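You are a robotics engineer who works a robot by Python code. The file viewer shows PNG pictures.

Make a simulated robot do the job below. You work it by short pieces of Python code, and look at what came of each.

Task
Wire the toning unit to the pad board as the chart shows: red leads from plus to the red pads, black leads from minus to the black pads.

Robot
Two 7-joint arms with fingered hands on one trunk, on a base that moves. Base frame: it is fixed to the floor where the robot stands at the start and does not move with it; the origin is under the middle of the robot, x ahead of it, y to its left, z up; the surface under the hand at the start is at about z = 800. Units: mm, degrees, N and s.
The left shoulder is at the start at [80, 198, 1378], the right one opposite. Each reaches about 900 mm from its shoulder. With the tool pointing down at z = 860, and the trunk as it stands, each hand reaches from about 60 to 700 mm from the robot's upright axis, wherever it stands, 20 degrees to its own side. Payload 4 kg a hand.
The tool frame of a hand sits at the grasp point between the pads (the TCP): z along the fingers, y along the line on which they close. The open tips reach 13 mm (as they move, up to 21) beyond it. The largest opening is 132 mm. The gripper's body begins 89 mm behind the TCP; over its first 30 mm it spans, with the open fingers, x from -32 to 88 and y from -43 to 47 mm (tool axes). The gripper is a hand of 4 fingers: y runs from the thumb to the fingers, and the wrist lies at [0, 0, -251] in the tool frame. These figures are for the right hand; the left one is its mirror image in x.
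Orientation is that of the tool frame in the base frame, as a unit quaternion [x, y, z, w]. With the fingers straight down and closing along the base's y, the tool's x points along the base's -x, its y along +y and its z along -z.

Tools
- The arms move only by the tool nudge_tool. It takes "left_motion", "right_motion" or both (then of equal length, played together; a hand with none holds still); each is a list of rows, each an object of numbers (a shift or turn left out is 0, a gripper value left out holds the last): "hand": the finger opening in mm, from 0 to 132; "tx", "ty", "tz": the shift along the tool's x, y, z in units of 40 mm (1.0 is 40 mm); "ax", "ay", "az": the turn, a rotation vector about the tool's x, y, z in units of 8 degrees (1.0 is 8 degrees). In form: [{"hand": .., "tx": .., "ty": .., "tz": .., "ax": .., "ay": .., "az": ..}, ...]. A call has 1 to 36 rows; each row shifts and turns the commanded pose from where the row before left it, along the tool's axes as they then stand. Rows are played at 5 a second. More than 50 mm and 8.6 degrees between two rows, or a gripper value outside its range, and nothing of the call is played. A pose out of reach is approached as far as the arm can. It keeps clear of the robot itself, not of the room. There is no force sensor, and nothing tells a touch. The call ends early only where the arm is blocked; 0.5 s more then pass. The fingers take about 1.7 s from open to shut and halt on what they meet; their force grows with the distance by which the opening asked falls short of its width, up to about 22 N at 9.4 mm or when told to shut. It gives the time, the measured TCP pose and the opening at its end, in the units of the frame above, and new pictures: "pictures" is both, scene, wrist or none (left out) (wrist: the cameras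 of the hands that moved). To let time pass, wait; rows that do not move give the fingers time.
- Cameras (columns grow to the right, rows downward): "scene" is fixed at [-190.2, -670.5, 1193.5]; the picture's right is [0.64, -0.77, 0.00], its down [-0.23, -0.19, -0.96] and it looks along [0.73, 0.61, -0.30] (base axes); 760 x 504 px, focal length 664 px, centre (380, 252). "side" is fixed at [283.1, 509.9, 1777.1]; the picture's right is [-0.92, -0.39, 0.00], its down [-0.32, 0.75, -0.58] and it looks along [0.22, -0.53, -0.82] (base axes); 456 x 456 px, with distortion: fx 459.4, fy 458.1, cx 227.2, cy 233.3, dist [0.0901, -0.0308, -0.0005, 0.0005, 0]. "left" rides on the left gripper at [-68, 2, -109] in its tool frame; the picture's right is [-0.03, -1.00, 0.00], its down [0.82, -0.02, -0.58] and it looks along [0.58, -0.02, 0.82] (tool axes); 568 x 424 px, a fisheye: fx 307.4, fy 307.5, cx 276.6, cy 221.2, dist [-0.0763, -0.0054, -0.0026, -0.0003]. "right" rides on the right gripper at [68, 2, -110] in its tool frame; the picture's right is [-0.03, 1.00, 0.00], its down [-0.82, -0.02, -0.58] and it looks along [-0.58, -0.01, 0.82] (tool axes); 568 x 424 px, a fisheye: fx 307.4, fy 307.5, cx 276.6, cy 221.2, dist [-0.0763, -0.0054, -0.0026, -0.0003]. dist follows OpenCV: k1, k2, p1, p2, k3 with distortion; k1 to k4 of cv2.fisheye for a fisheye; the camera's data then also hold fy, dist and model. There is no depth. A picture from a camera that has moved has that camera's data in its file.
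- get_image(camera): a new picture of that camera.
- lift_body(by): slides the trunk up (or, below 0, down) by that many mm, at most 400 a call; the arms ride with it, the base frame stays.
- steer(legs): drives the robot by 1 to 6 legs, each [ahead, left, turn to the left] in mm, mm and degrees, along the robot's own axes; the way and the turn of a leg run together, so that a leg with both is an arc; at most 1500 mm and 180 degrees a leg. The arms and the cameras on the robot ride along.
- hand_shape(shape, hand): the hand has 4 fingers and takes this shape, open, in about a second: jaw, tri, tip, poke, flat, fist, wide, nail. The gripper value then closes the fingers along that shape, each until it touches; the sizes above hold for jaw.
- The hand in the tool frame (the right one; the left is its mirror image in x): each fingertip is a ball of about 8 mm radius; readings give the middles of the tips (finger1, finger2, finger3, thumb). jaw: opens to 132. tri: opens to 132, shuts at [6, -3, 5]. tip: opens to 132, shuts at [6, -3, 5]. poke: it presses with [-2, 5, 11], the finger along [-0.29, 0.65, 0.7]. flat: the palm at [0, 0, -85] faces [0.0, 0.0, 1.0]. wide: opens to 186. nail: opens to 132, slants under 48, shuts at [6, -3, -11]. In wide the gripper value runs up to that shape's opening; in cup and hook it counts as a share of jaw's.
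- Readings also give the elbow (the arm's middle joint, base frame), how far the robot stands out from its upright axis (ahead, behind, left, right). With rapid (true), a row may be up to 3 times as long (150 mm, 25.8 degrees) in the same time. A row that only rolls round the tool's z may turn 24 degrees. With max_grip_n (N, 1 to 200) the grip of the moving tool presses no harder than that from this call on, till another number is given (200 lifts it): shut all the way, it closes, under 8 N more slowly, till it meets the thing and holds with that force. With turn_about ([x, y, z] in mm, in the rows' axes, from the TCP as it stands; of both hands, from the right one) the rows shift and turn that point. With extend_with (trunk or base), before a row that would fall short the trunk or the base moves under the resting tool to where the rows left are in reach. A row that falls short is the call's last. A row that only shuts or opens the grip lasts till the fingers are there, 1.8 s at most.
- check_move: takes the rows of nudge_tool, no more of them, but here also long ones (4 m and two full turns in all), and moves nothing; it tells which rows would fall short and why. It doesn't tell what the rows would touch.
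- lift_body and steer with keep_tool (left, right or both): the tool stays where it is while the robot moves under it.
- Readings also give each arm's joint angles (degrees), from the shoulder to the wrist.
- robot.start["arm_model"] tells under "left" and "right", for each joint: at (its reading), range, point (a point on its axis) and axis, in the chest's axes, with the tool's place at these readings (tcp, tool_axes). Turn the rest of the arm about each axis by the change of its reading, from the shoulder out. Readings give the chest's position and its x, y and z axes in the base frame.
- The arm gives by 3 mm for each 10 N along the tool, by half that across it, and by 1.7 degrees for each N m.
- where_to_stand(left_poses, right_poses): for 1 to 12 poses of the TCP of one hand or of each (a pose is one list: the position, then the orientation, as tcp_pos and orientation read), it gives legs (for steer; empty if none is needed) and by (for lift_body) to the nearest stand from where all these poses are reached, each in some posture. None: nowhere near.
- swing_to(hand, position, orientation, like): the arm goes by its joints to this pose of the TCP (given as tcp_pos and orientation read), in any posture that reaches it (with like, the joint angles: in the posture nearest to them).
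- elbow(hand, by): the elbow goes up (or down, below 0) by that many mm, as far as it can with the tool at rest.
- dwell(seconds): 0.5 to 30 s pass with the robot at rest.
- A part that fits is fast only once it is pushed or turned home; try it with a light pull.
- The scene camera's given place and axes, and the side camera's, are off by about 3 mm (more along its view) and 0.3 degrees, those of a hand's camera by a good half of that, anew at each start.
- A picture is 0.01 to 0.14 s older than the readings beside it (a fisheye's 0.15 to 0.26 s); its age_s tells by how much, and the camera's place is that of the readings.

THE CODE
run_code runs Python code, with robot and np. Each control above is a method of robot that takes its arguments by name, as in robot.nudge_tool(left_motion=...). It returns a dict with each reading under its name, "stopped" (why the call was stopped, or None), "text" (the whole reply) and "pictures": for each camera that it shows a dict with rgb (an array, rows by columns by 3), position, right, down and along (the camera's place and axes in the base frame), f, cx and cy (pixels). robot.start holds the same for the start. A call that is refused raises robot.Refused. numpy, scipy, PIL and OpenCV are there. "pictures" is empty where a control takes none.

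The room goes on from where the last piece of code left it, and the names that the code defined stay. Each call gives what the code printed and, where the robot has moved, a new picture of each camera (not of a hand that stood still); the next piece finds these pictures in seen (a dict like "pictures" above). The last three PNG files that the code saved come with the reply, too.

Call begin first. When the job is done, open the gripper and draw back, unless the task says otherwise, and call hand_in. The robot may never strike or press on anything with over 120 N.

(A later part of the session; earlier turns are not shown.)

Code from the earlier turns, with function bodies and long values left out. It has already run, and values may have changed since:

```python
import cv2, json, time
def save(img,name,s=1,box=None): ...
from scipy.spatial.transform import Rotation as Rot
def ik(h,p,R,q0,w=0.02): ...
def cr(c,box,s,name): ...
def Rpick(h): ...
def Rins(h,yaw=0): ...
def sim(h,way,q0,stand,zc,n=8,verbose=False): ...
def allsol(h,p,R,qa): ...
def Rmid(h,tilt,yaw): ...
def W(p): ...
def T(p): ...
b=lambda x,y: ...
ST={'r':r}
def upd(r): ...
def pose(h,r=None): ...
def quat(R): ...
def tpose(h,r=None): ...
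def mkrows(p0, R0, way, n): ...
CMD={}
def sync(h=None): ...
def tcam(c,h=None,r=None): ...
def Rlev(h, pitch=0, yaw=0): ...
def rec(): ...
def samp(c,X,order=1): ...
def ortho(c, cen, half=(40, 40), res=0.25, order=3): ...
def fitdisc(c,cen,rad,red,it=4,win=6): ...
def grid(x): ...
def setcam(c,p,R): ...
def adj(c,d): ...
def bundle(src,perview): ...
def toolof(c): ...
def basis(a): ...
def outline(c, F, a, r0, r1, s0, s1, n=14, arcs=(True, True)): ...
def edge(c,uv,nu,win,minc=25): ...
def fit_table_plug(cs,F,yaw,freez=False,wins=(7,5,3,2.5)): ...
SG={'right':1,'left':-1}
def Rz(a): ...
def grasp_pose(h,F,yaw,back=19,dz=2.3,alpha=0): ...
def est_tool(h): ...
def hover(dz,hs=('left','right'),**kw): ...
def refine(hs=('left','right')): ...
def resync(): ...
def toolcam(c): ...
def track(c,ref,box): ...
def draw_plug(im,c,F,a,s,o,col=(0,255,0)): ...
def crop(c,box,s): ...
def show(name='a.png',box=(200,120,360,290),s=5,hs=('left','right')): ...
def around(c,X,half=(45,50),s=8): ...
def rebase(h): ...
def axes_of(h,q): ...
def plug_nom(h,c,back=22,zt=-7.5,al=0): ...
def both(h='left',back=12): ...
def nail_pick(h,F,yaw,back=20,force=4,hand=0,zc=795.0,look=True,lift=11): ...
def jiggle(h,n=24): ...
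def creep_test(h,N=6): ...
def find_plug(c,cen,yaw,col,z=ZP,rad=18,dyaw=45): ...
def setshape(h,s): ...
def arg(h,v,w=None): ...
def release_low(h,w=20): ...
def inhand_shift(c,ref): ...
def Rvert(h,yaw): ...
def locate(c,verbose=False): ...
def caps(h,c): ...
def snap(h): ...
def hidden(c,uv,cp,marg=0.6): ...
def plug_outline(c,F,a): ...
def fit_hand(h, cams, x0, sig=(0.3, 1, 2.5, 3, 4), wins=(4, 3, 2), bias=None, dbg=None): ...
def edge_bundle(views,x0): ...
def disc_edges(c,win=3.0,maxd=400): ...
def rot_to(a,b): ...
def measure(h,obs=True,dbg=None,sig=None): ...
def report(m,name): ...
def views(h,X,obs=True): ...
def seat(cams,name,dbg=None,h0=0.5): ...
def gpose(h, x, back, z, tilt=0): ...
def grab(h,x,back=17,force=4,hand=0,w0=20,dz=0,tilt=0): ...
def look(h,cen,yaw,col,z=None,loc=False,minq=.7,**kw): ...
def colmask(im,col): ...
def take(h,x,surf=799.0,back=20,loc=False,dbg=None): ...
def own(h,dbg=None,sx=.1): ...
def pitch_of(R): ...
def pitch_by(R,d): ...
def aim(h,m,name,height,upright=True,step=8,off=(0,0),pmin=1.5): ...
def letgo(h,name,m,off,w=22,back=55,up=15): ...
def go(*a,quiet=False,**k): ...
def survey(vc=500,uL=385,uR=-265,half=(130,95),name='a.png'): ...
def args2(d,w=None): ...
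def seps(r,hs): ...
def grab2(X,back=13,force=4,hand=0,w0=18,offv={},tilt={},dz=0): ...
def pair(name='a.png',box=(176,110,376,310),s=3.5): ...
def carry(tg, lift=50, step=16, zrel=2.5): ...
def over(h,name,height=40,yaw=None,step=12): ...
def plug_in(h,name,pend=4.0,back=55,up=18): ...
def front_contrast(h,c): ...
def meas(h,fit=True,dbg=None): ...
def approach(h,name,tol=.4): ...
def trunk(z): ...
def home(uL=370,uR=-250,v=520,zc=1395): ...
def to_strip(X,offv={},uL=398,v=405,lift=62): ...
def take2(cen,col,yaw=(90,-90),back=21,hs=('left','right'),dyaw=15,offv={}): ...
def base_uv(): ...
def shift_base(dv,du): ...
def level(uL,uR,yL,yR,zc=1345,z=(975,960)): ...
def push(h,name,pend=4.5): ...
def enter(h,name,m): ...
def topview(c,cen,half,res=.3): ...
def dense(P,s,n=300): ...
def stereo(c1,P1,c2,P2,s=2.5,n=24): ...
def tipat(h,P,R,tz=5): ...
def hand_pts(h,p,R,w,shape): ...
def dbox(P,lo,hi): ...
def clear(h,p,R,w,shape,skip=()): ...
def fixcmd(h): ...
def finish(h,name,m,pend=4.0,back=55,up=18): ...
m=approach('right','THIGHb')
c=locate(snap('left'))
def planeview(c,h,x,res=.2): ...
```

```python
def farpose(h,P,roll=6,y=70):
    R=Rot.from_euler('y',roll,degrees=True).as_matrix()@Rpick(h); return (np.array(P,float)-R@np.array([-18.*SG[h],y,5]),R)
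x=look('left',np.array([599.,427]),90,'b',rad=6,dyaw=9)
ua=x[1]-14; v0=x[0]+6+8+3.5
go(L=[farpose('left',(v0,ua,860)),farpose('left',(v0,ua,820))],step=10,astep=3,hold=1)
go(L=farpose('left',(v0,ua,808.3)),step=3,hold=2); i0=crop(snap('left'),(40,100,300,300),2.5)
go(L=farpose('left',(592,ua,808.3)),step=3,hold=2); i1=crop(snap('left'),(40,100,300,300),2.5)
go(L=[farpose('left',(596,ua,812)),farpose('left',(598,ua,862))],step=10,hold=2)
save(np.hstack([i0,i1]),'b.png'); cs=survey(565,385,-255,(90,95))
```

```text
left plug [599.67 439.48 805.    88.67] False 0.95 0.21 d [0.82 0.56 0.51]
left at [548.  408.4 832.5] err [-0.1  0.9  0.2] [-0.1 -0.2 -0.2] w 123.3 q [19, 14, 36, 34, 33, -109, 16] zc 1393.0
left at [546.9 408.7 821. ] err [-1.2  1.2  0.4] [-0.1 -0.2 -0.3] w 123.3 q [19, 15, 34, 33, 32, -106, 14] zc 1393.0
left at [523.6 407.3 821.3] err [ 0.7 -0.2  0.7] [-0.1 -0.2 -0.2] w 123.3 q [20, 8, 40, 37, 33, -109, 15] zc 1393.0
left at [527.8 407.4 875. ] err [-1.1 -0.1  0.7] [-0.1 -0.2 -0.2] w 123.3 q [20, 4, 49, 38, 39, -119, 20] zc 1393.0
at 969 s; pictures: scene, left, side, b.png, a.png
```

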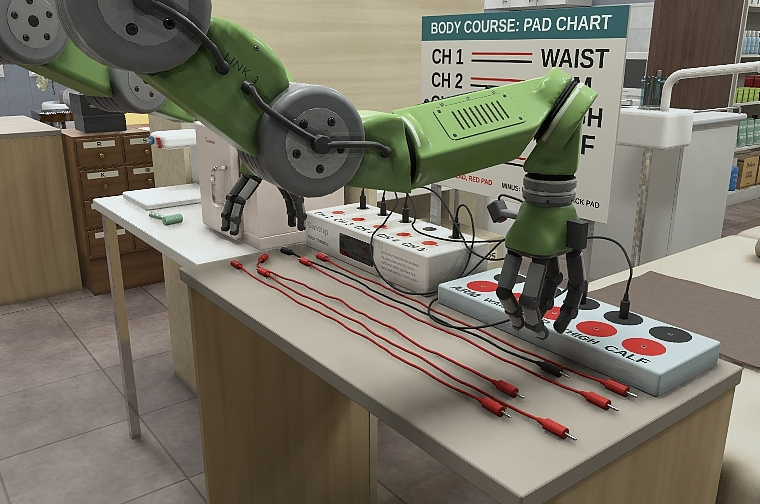

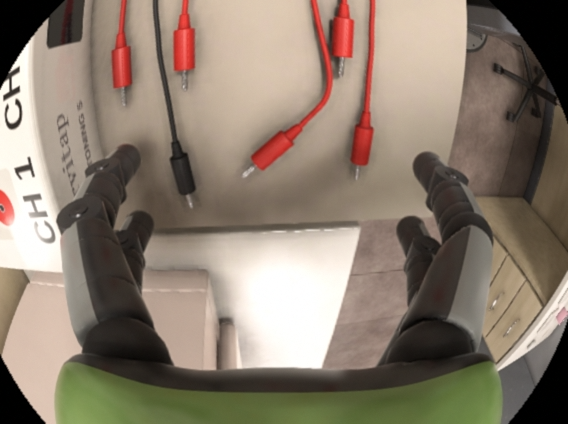

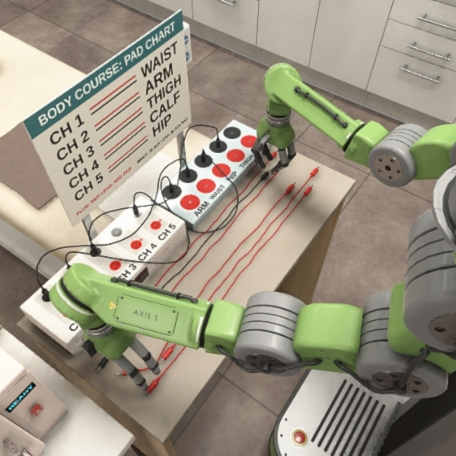

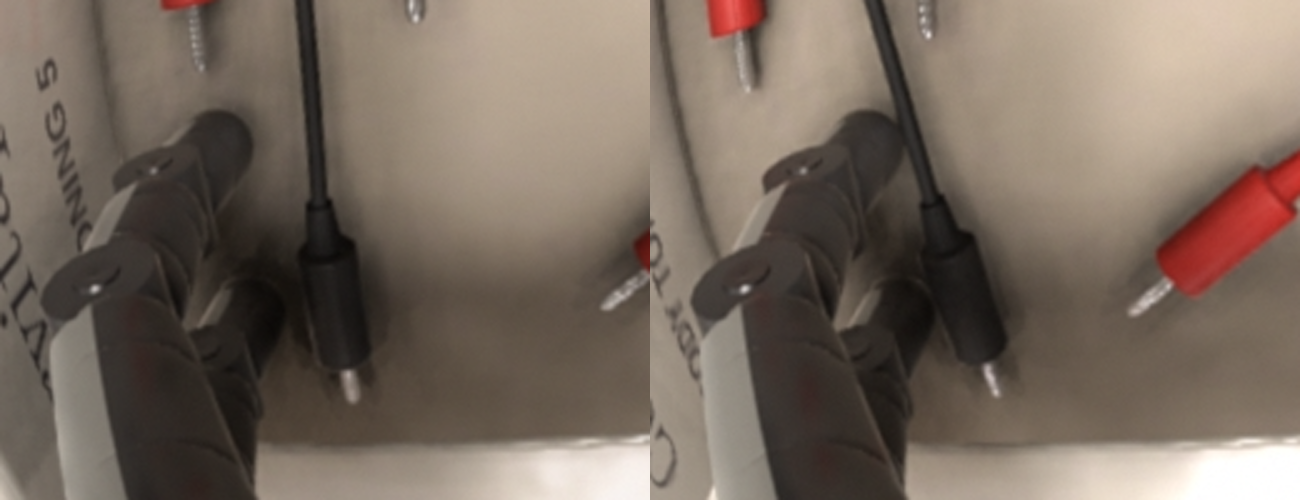

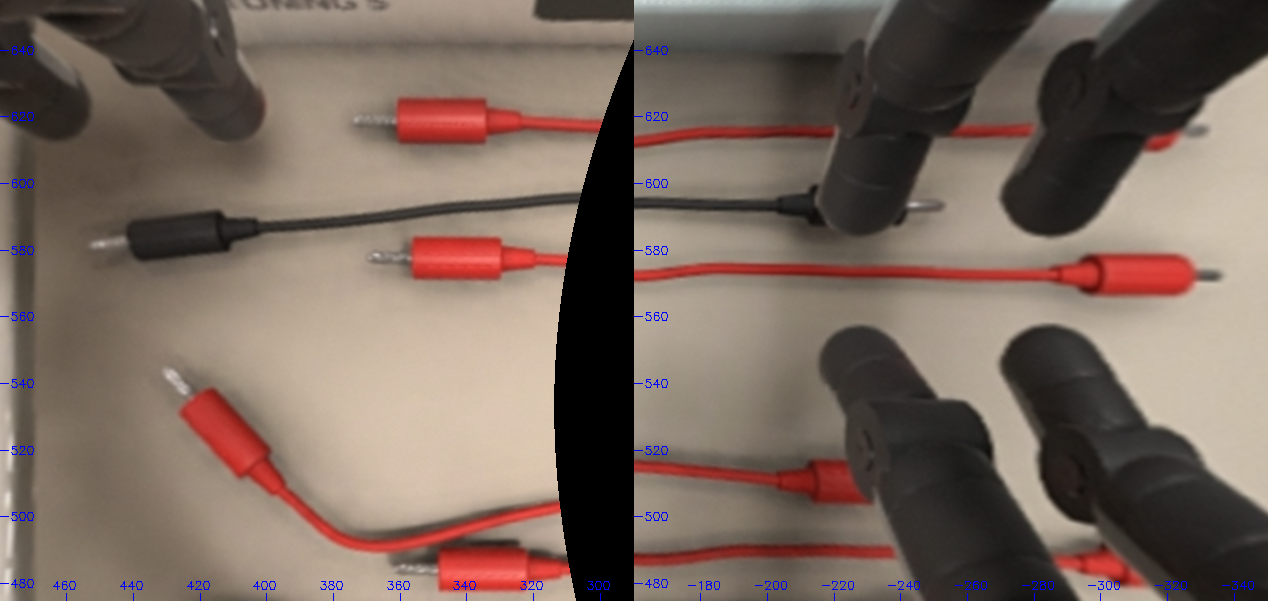

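```python
go(L=[farpose('left',(604,ua,825)),farpose('left',(604,ua,815))],step=12,hold=1,quiet=True)
go(L=farpose('left',(604,ua,808.3)),step=3,hold=1,quiet=True)
go(L=farpose('left',(586,ua,808.3)),step=3,hold=2,quiet=True)
go(L=[farpose('left',(590,ua,812)),farpose('left',(592,ua,850))],step=10,quiet=True)
go(L=((555,418,868),Rpick('left')),R=((590,-218,868),Rpick('right')),wl=80,wr=70,step=12,hold=8,quiet=True)
X={'left':look('left',np.array([578.,427]),99,'b',rad=7,dyaw=12),'right':look('right',np.array([594.,-227]),-90,'b',rad=6,dyaw=9)}
cs=survey(585,400,-235,(60,75))
```

```text
left plug [575.99 438.05 805.    97.27] True 1.0 0.31 d [-0.92  1.07 -0.3 ]
right plug [ 593.53 -239.05  805.    -90.2 ] True 0.87 0.26 d [0.32 2.31 1.14]
at 977 s; pictures: scene, right, left, side, a.png
```

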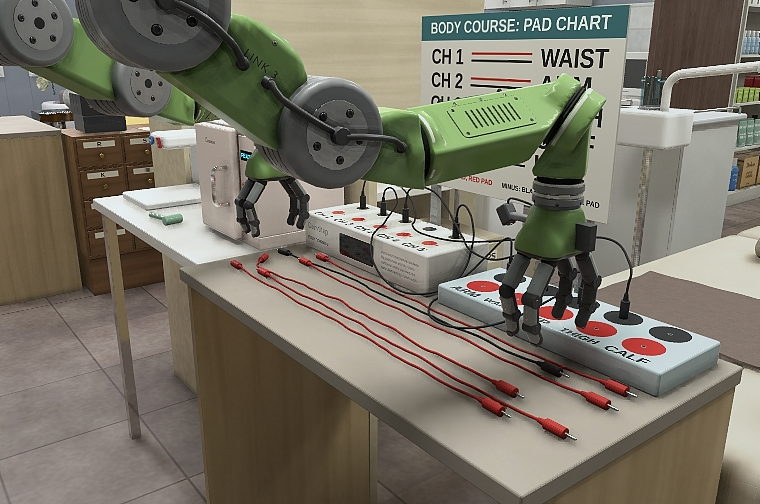

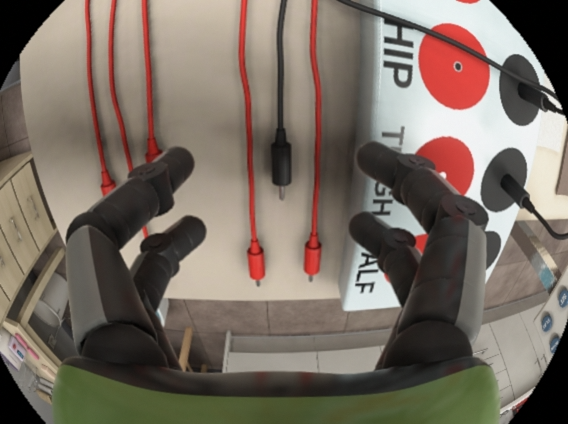

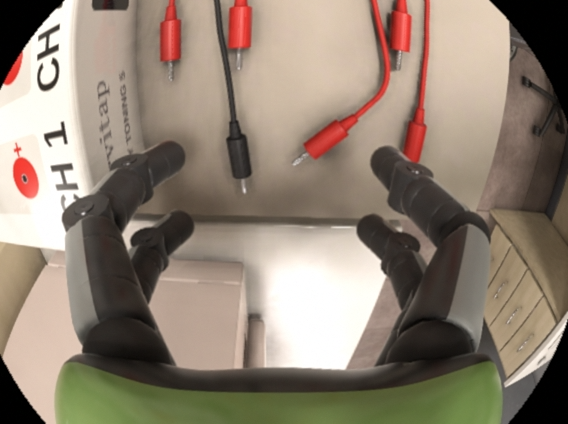

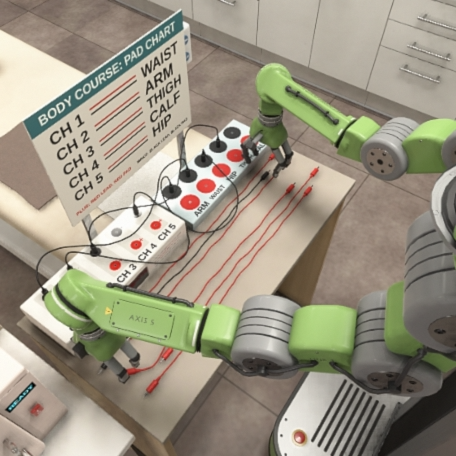

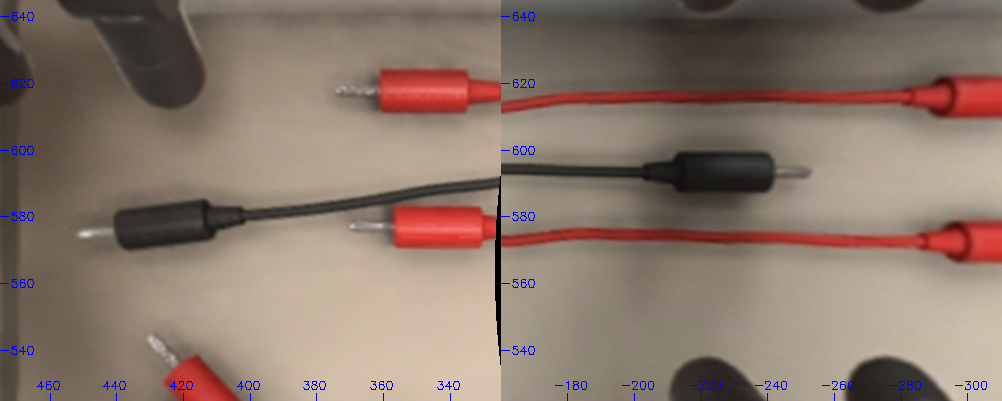

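```python
offv={'left':0,'right':0.8}
grab2(X,back=11,w0=17.5,offv=offv); pair()
```

```text
z before {'left': np.float64(0.7), 'right': np.float64(0.7)} after {'left': np.float64(2.6), 'right': np.float64(1.6)} A,B {'left': (24.0, 13.1), 'right': (24.4, 11.5)}
at 984 s; pictures: scene, right, left, side, a.png
```

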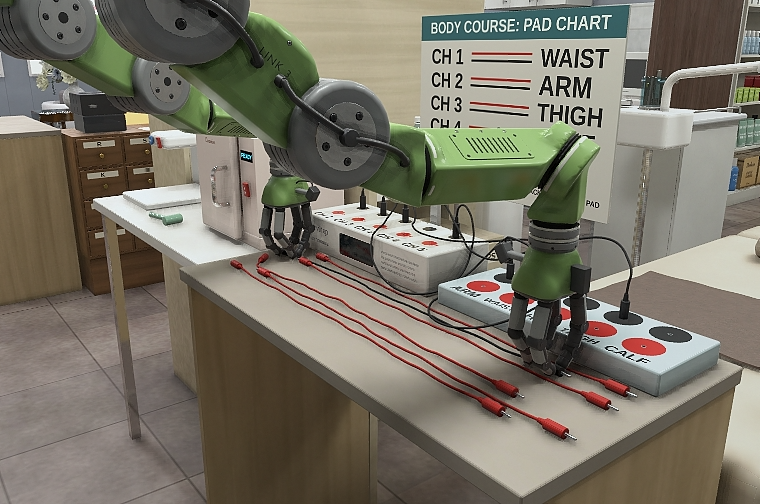

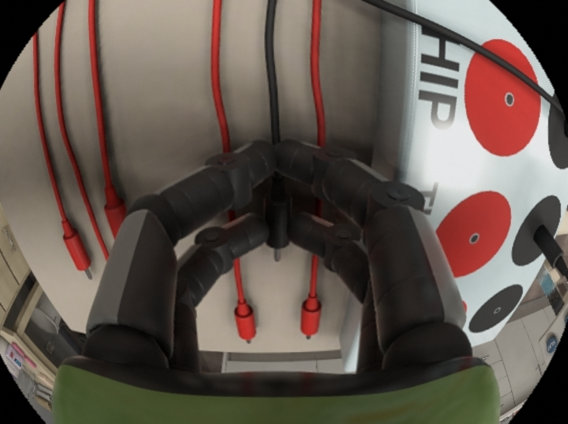

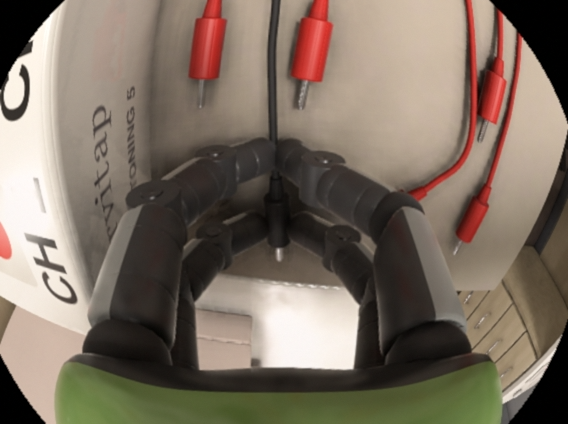

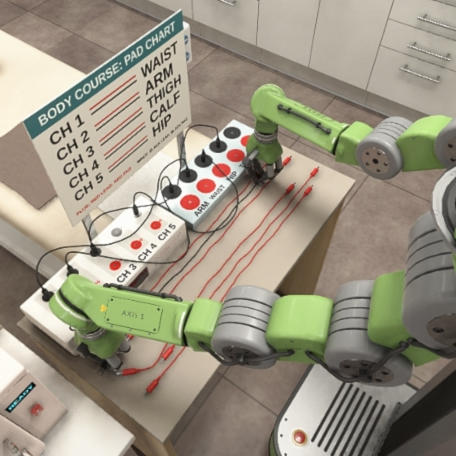

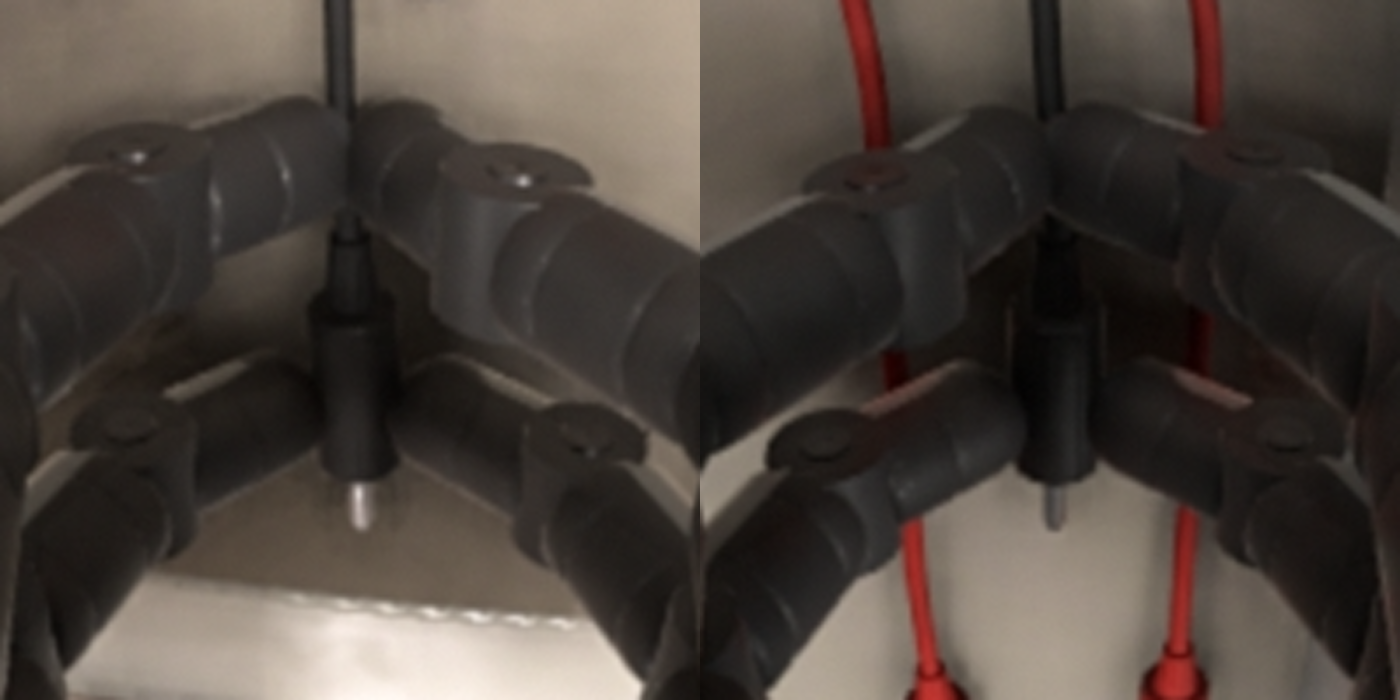

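```python
C0={h:CMD[h] for h in SG}
r=go(**args2({h:[(CMD[h][0]+[0,4*SG[h],50],None),(CMD[h][0]+[490-X[h][0],-15+4*SG[h],58],None)] for h in SG}),step=12,hold=2,quiet=True); print(seps(r,SG))
a=robot.get_image(camera='scene')['pictures']['scene']; b_=robot.get_image(camera='side')['pictures']['side']
save(a['rgb'],'a.png',3,(200,160,700,460)); save(b_['rgb'],'b.png',4,(60,130,340,420))
```

```text
{'right': (14.5, 11.5), 'left': (24.0, 13.1)}
at 992 s; pictures: scene, right, left, side, a.png, b.png
```

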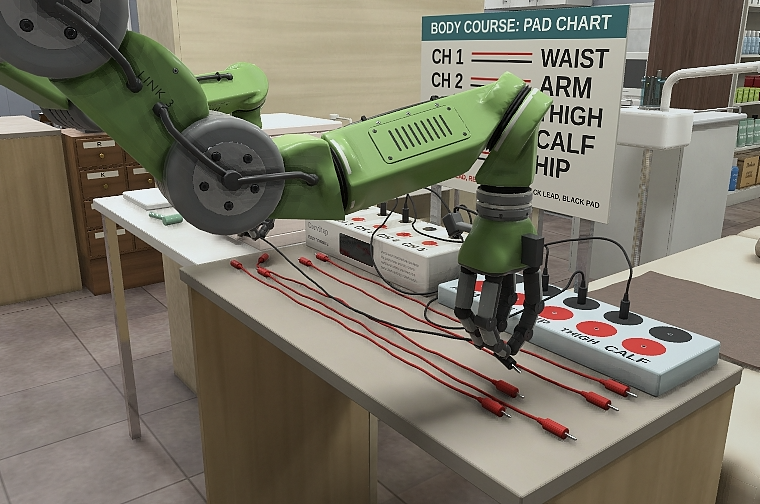

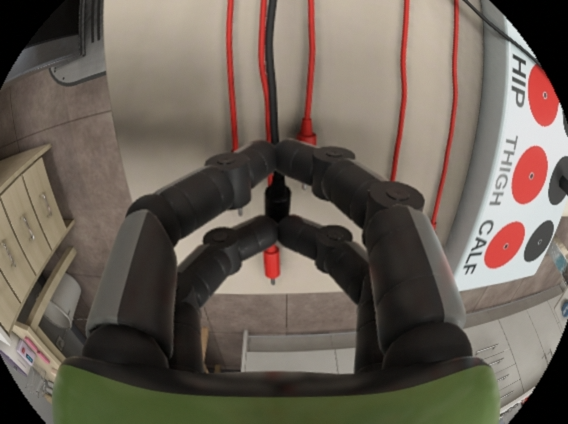

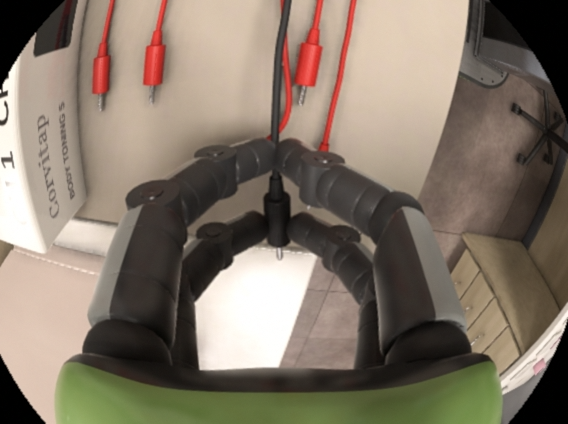

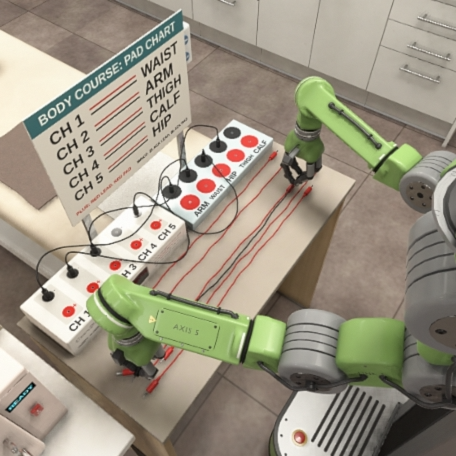

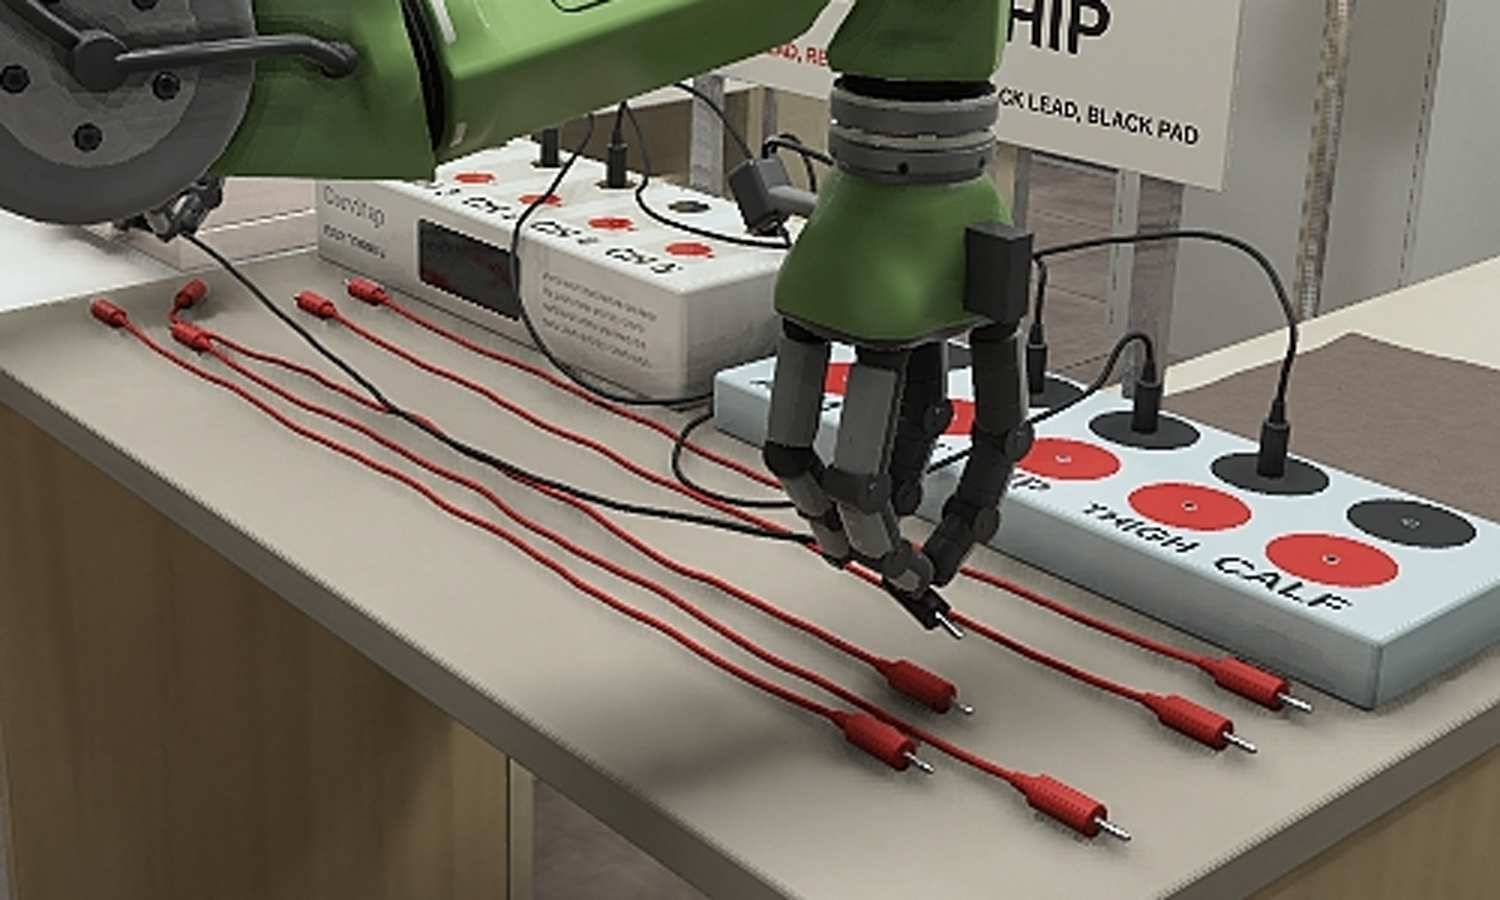

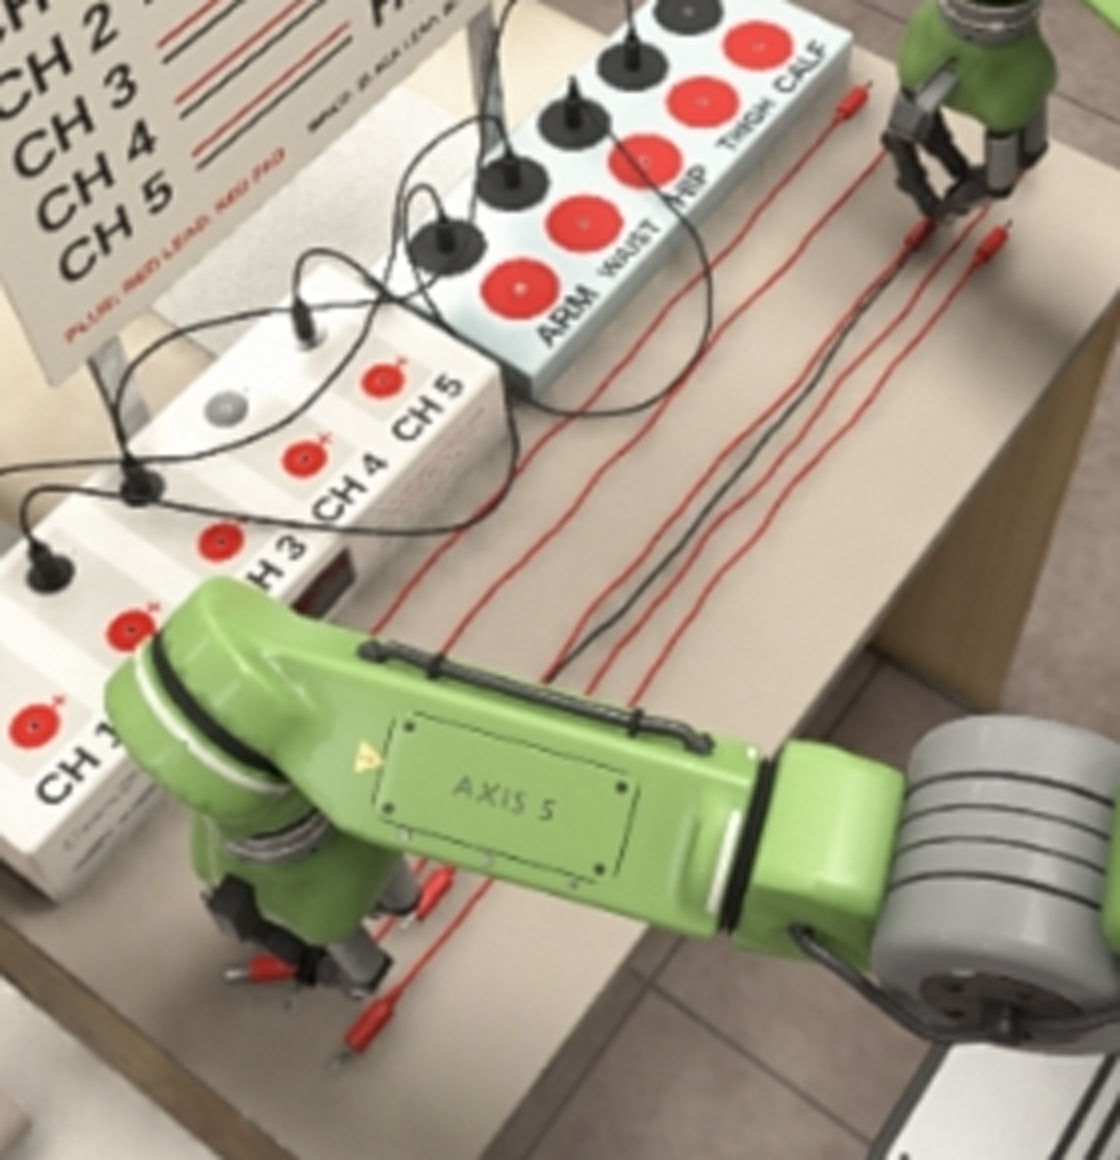

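```python
du=398-X['left'][1]; w={}
for h in SG:
    p,R=C0[h]; A=p+R@np.array([-18.*SG[h],0,5]); dy=-90*SG[h]-X[h][3]; R2=Rz(dy)@R; p2=A+[405-X[h][0]-offv[h],du,0]-R2@np.array([-18.*SG[h],0,5]); inw=np.array([0,3.*SG[h],0]); zr=3.5 if h=='left' else 13
    w[h]=[(p2+inw+[0,0,60],R2),(p2+[0,0,zr+9],R2),(p2+[0,0,zr],R2)]
r=go(**args2(w),step=12,astep=3,quiet=True); print(seps(r,SG)); pair('b.png')
go(**args2({h:(None,None) for h in SG},19),hold=5,quiet=True)
go(**args2({h:(CMD[h][0]*[1,1,0]+[0,0,864],None) for h in SG}),step=14,quiet=True)
go(**args2({h:(None,None) for h in SG},80),hold=6,quiet=True)
cs=survey(430,385,-275,(70,80))
```

```text
{'right': (14.5, 11.5), 'left': (24.0, 13.1)}
at 1001 s; pictures: scene, right, left, side, b.png, a.png
```

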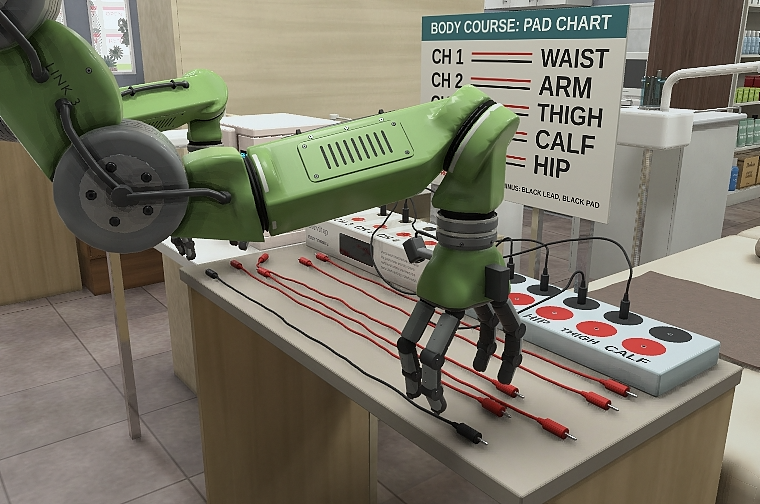

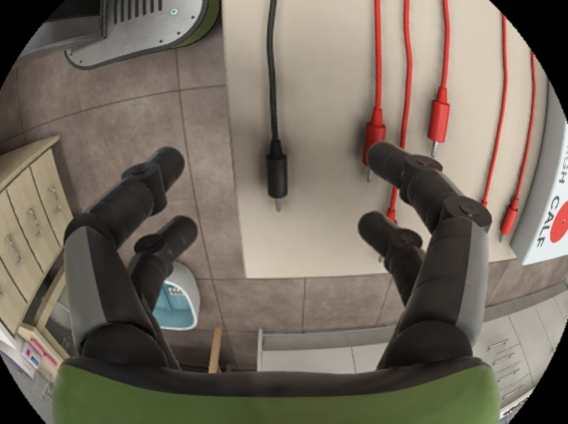

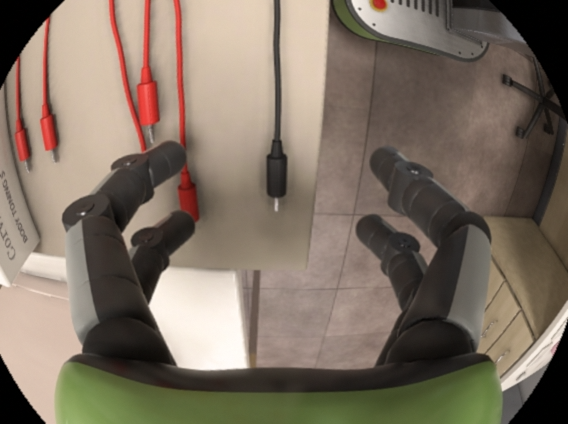

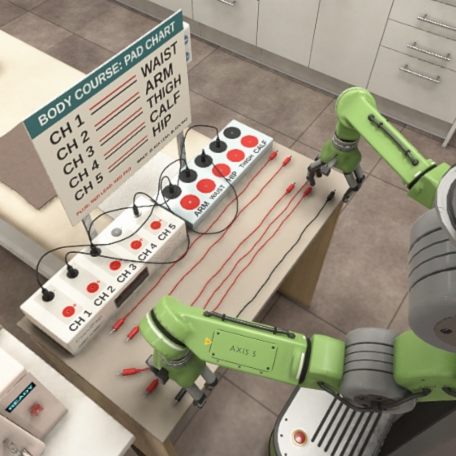

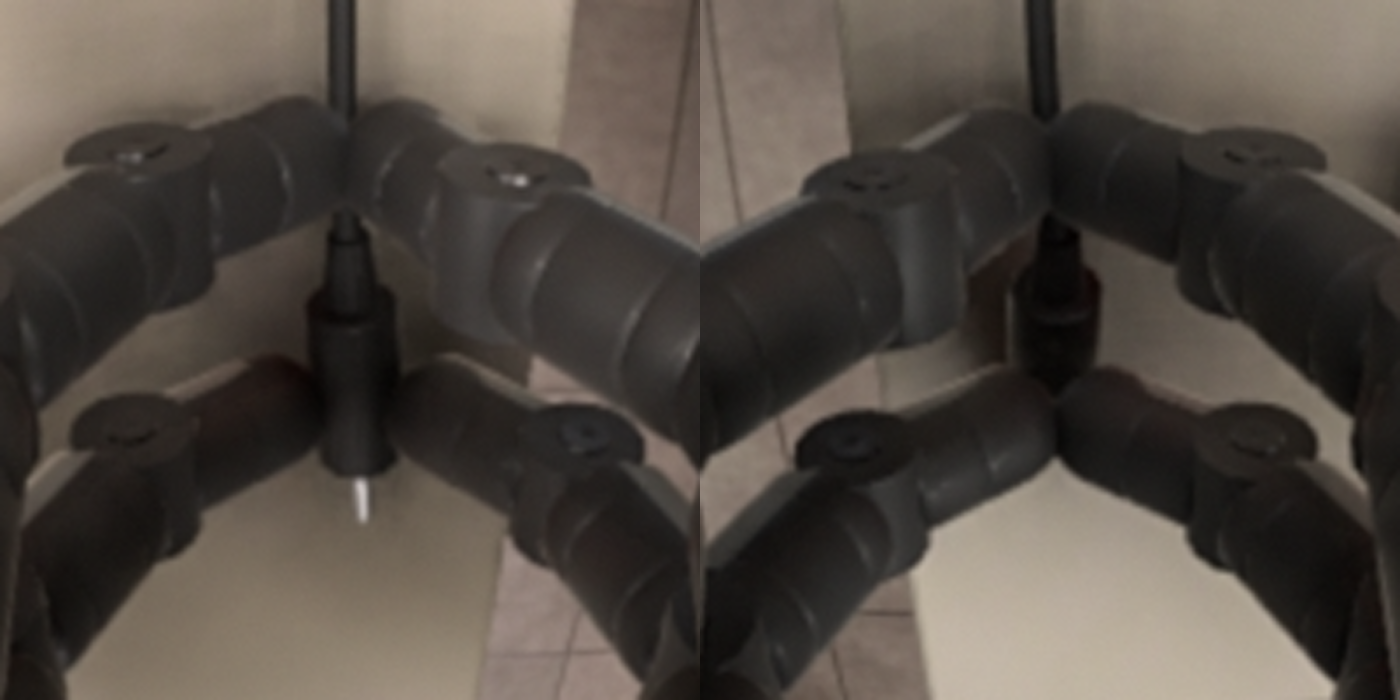

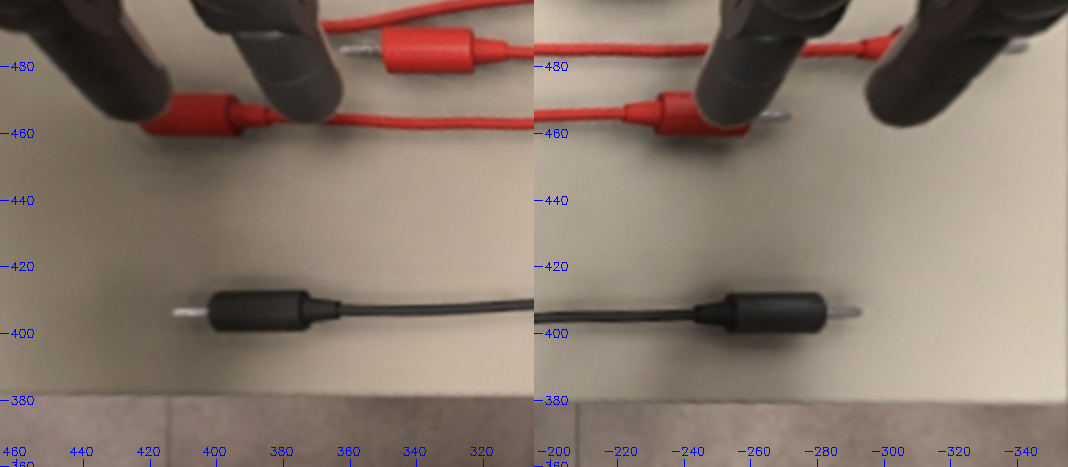

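```python
take2({'left':(406.5,387),'right':(406,-268)},'b'); pair()
```

```text
left plug [407.39 398.53 805.    91.04] True 1.0 0.4 d [ 0.46 -0.16 -0.55]
right plug [ 406.48 -279.49  805.    -89.74] True 0.86 0.27 d [ 0.49 -0.22 -0.9 ]
z before {'left': np.float64(1.2), 'right': np.float64(0.1)} after {'left': np.float64(1.3), 'right': np.float64(0.6)} A,B {'left': (25.4, 14.4), 'right': (23.7, 13.7)}
left in hand [38.96  0.78 -8.4  -0.62  0.  ] [23]
right in hand [-37.9    1.1   -8.38   2.7    0.18] [28]
left in hand [38.96  0.62 -7.62 -1.18  3.13] [34] pinch z -8.77
right in hand [-37.88   0.91  -6.91   2.25   4.1 ] [32] pinch z -8.33
at 1014 s; pictures: scene, right, left, side, b.png, a.png
```

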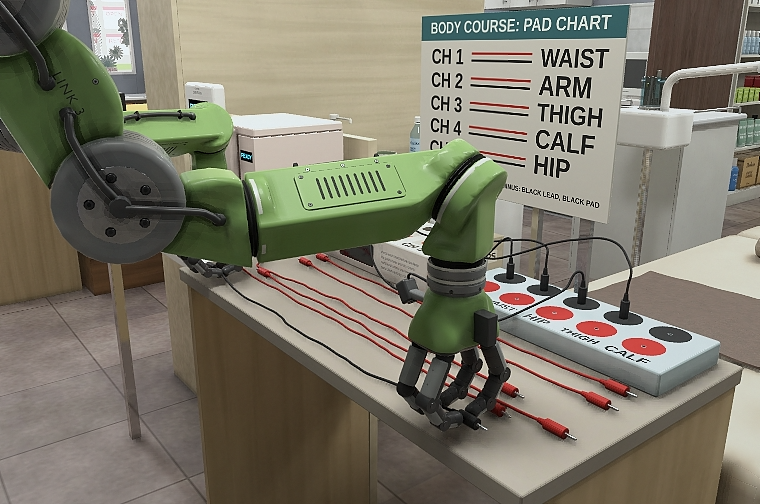

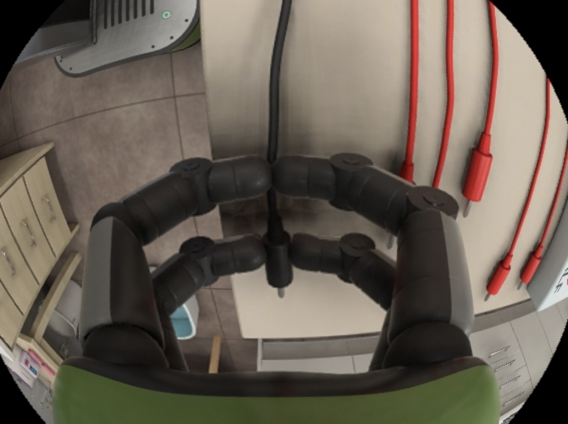

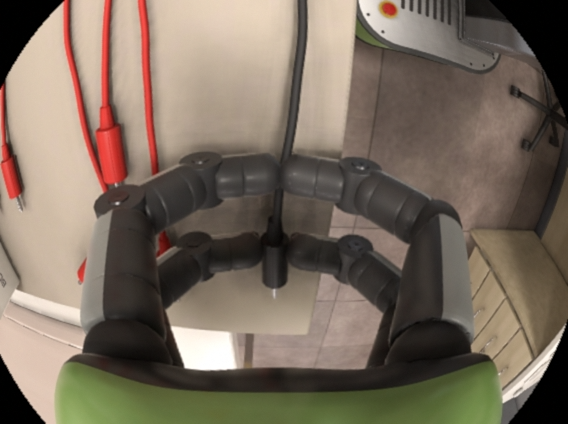

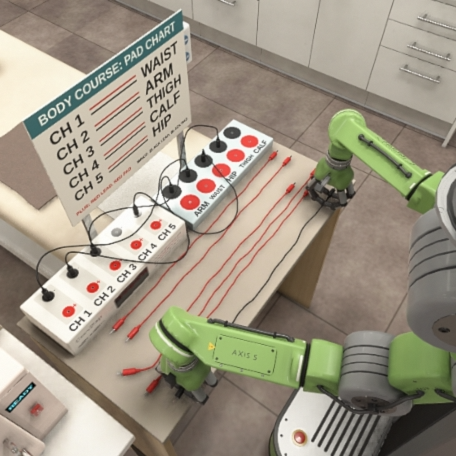

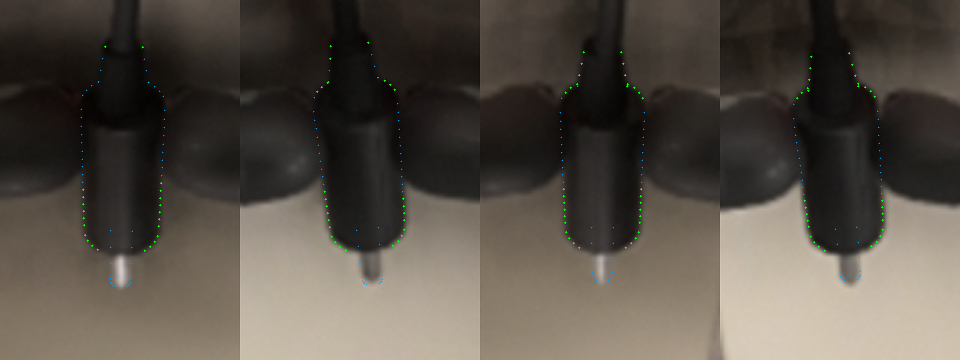

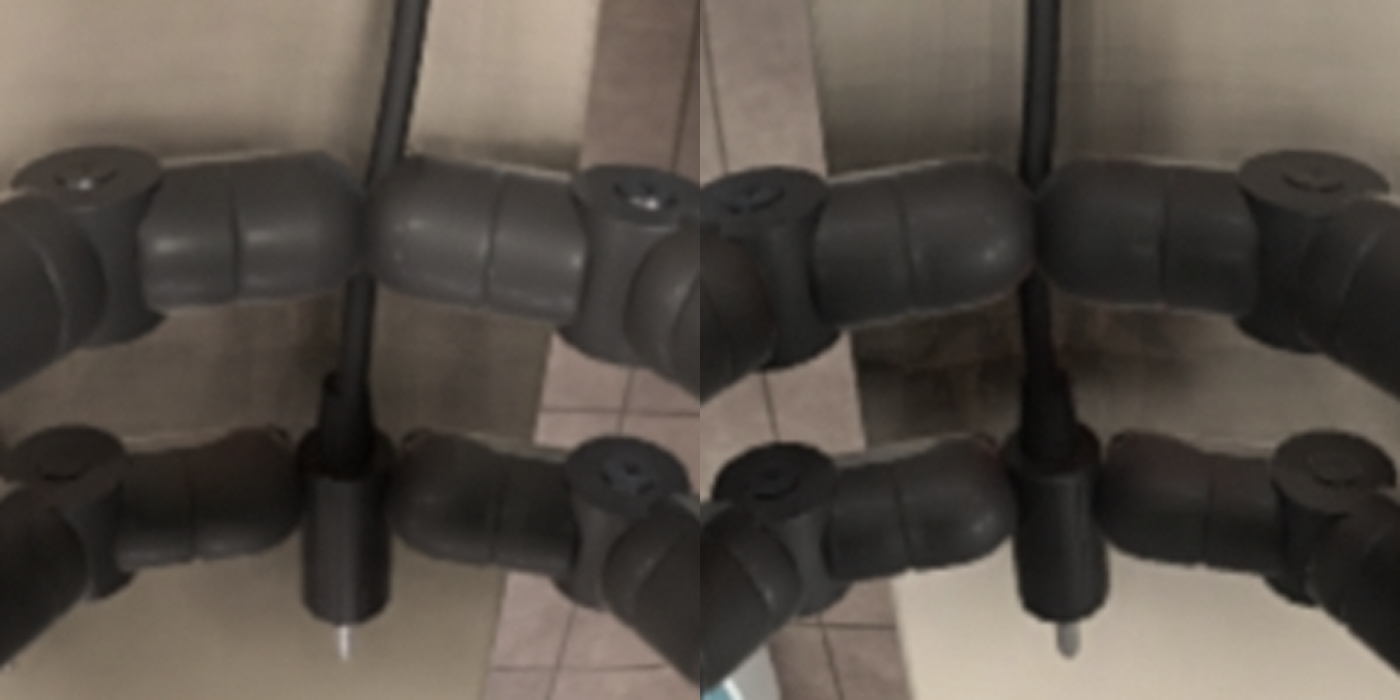

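```python
level(295,-170,14,14)
shift_base(24,-100)
dbg=[]; own('left',dbg); own('right',dbg); save(np.hstack(dbg),'b.png',.6)
print(CMD['left'][0],CMD['right'][0]); c=locate(snap('left')); save(c['rgb'],'a.png',2.5); cA=c
```

```text
left at [629.2 296.8 975.8] err [-0.8  1.8  0.8] [-0.2 -0.2  0.1] w 2.6 q [21, -34, 56, 65, 92, -41, 16] zc 1347.8
right at [ 630.9 -171.8  960.4] err [ 0.9 -1.8  0.4] [-0.1 -0.3 -0.3] w 2.3 q [16, -24, 31, 82, 84, -36, 22] zc 1347.8
base [ 48.99 -47.73] -12.8
left in hand [38.95  0.69 -6.18 -1.36  4.36] [34] pinch z -7.78
right in hand [-37.86   0.63  -5.66   1.84   4.98] [29] pinch z -7.39
[652.44 195.65 975.31] [ 654.93 -271.73  960.65]
at 1030 s; pictures: scene, right, left, side, b.png, a.png
```

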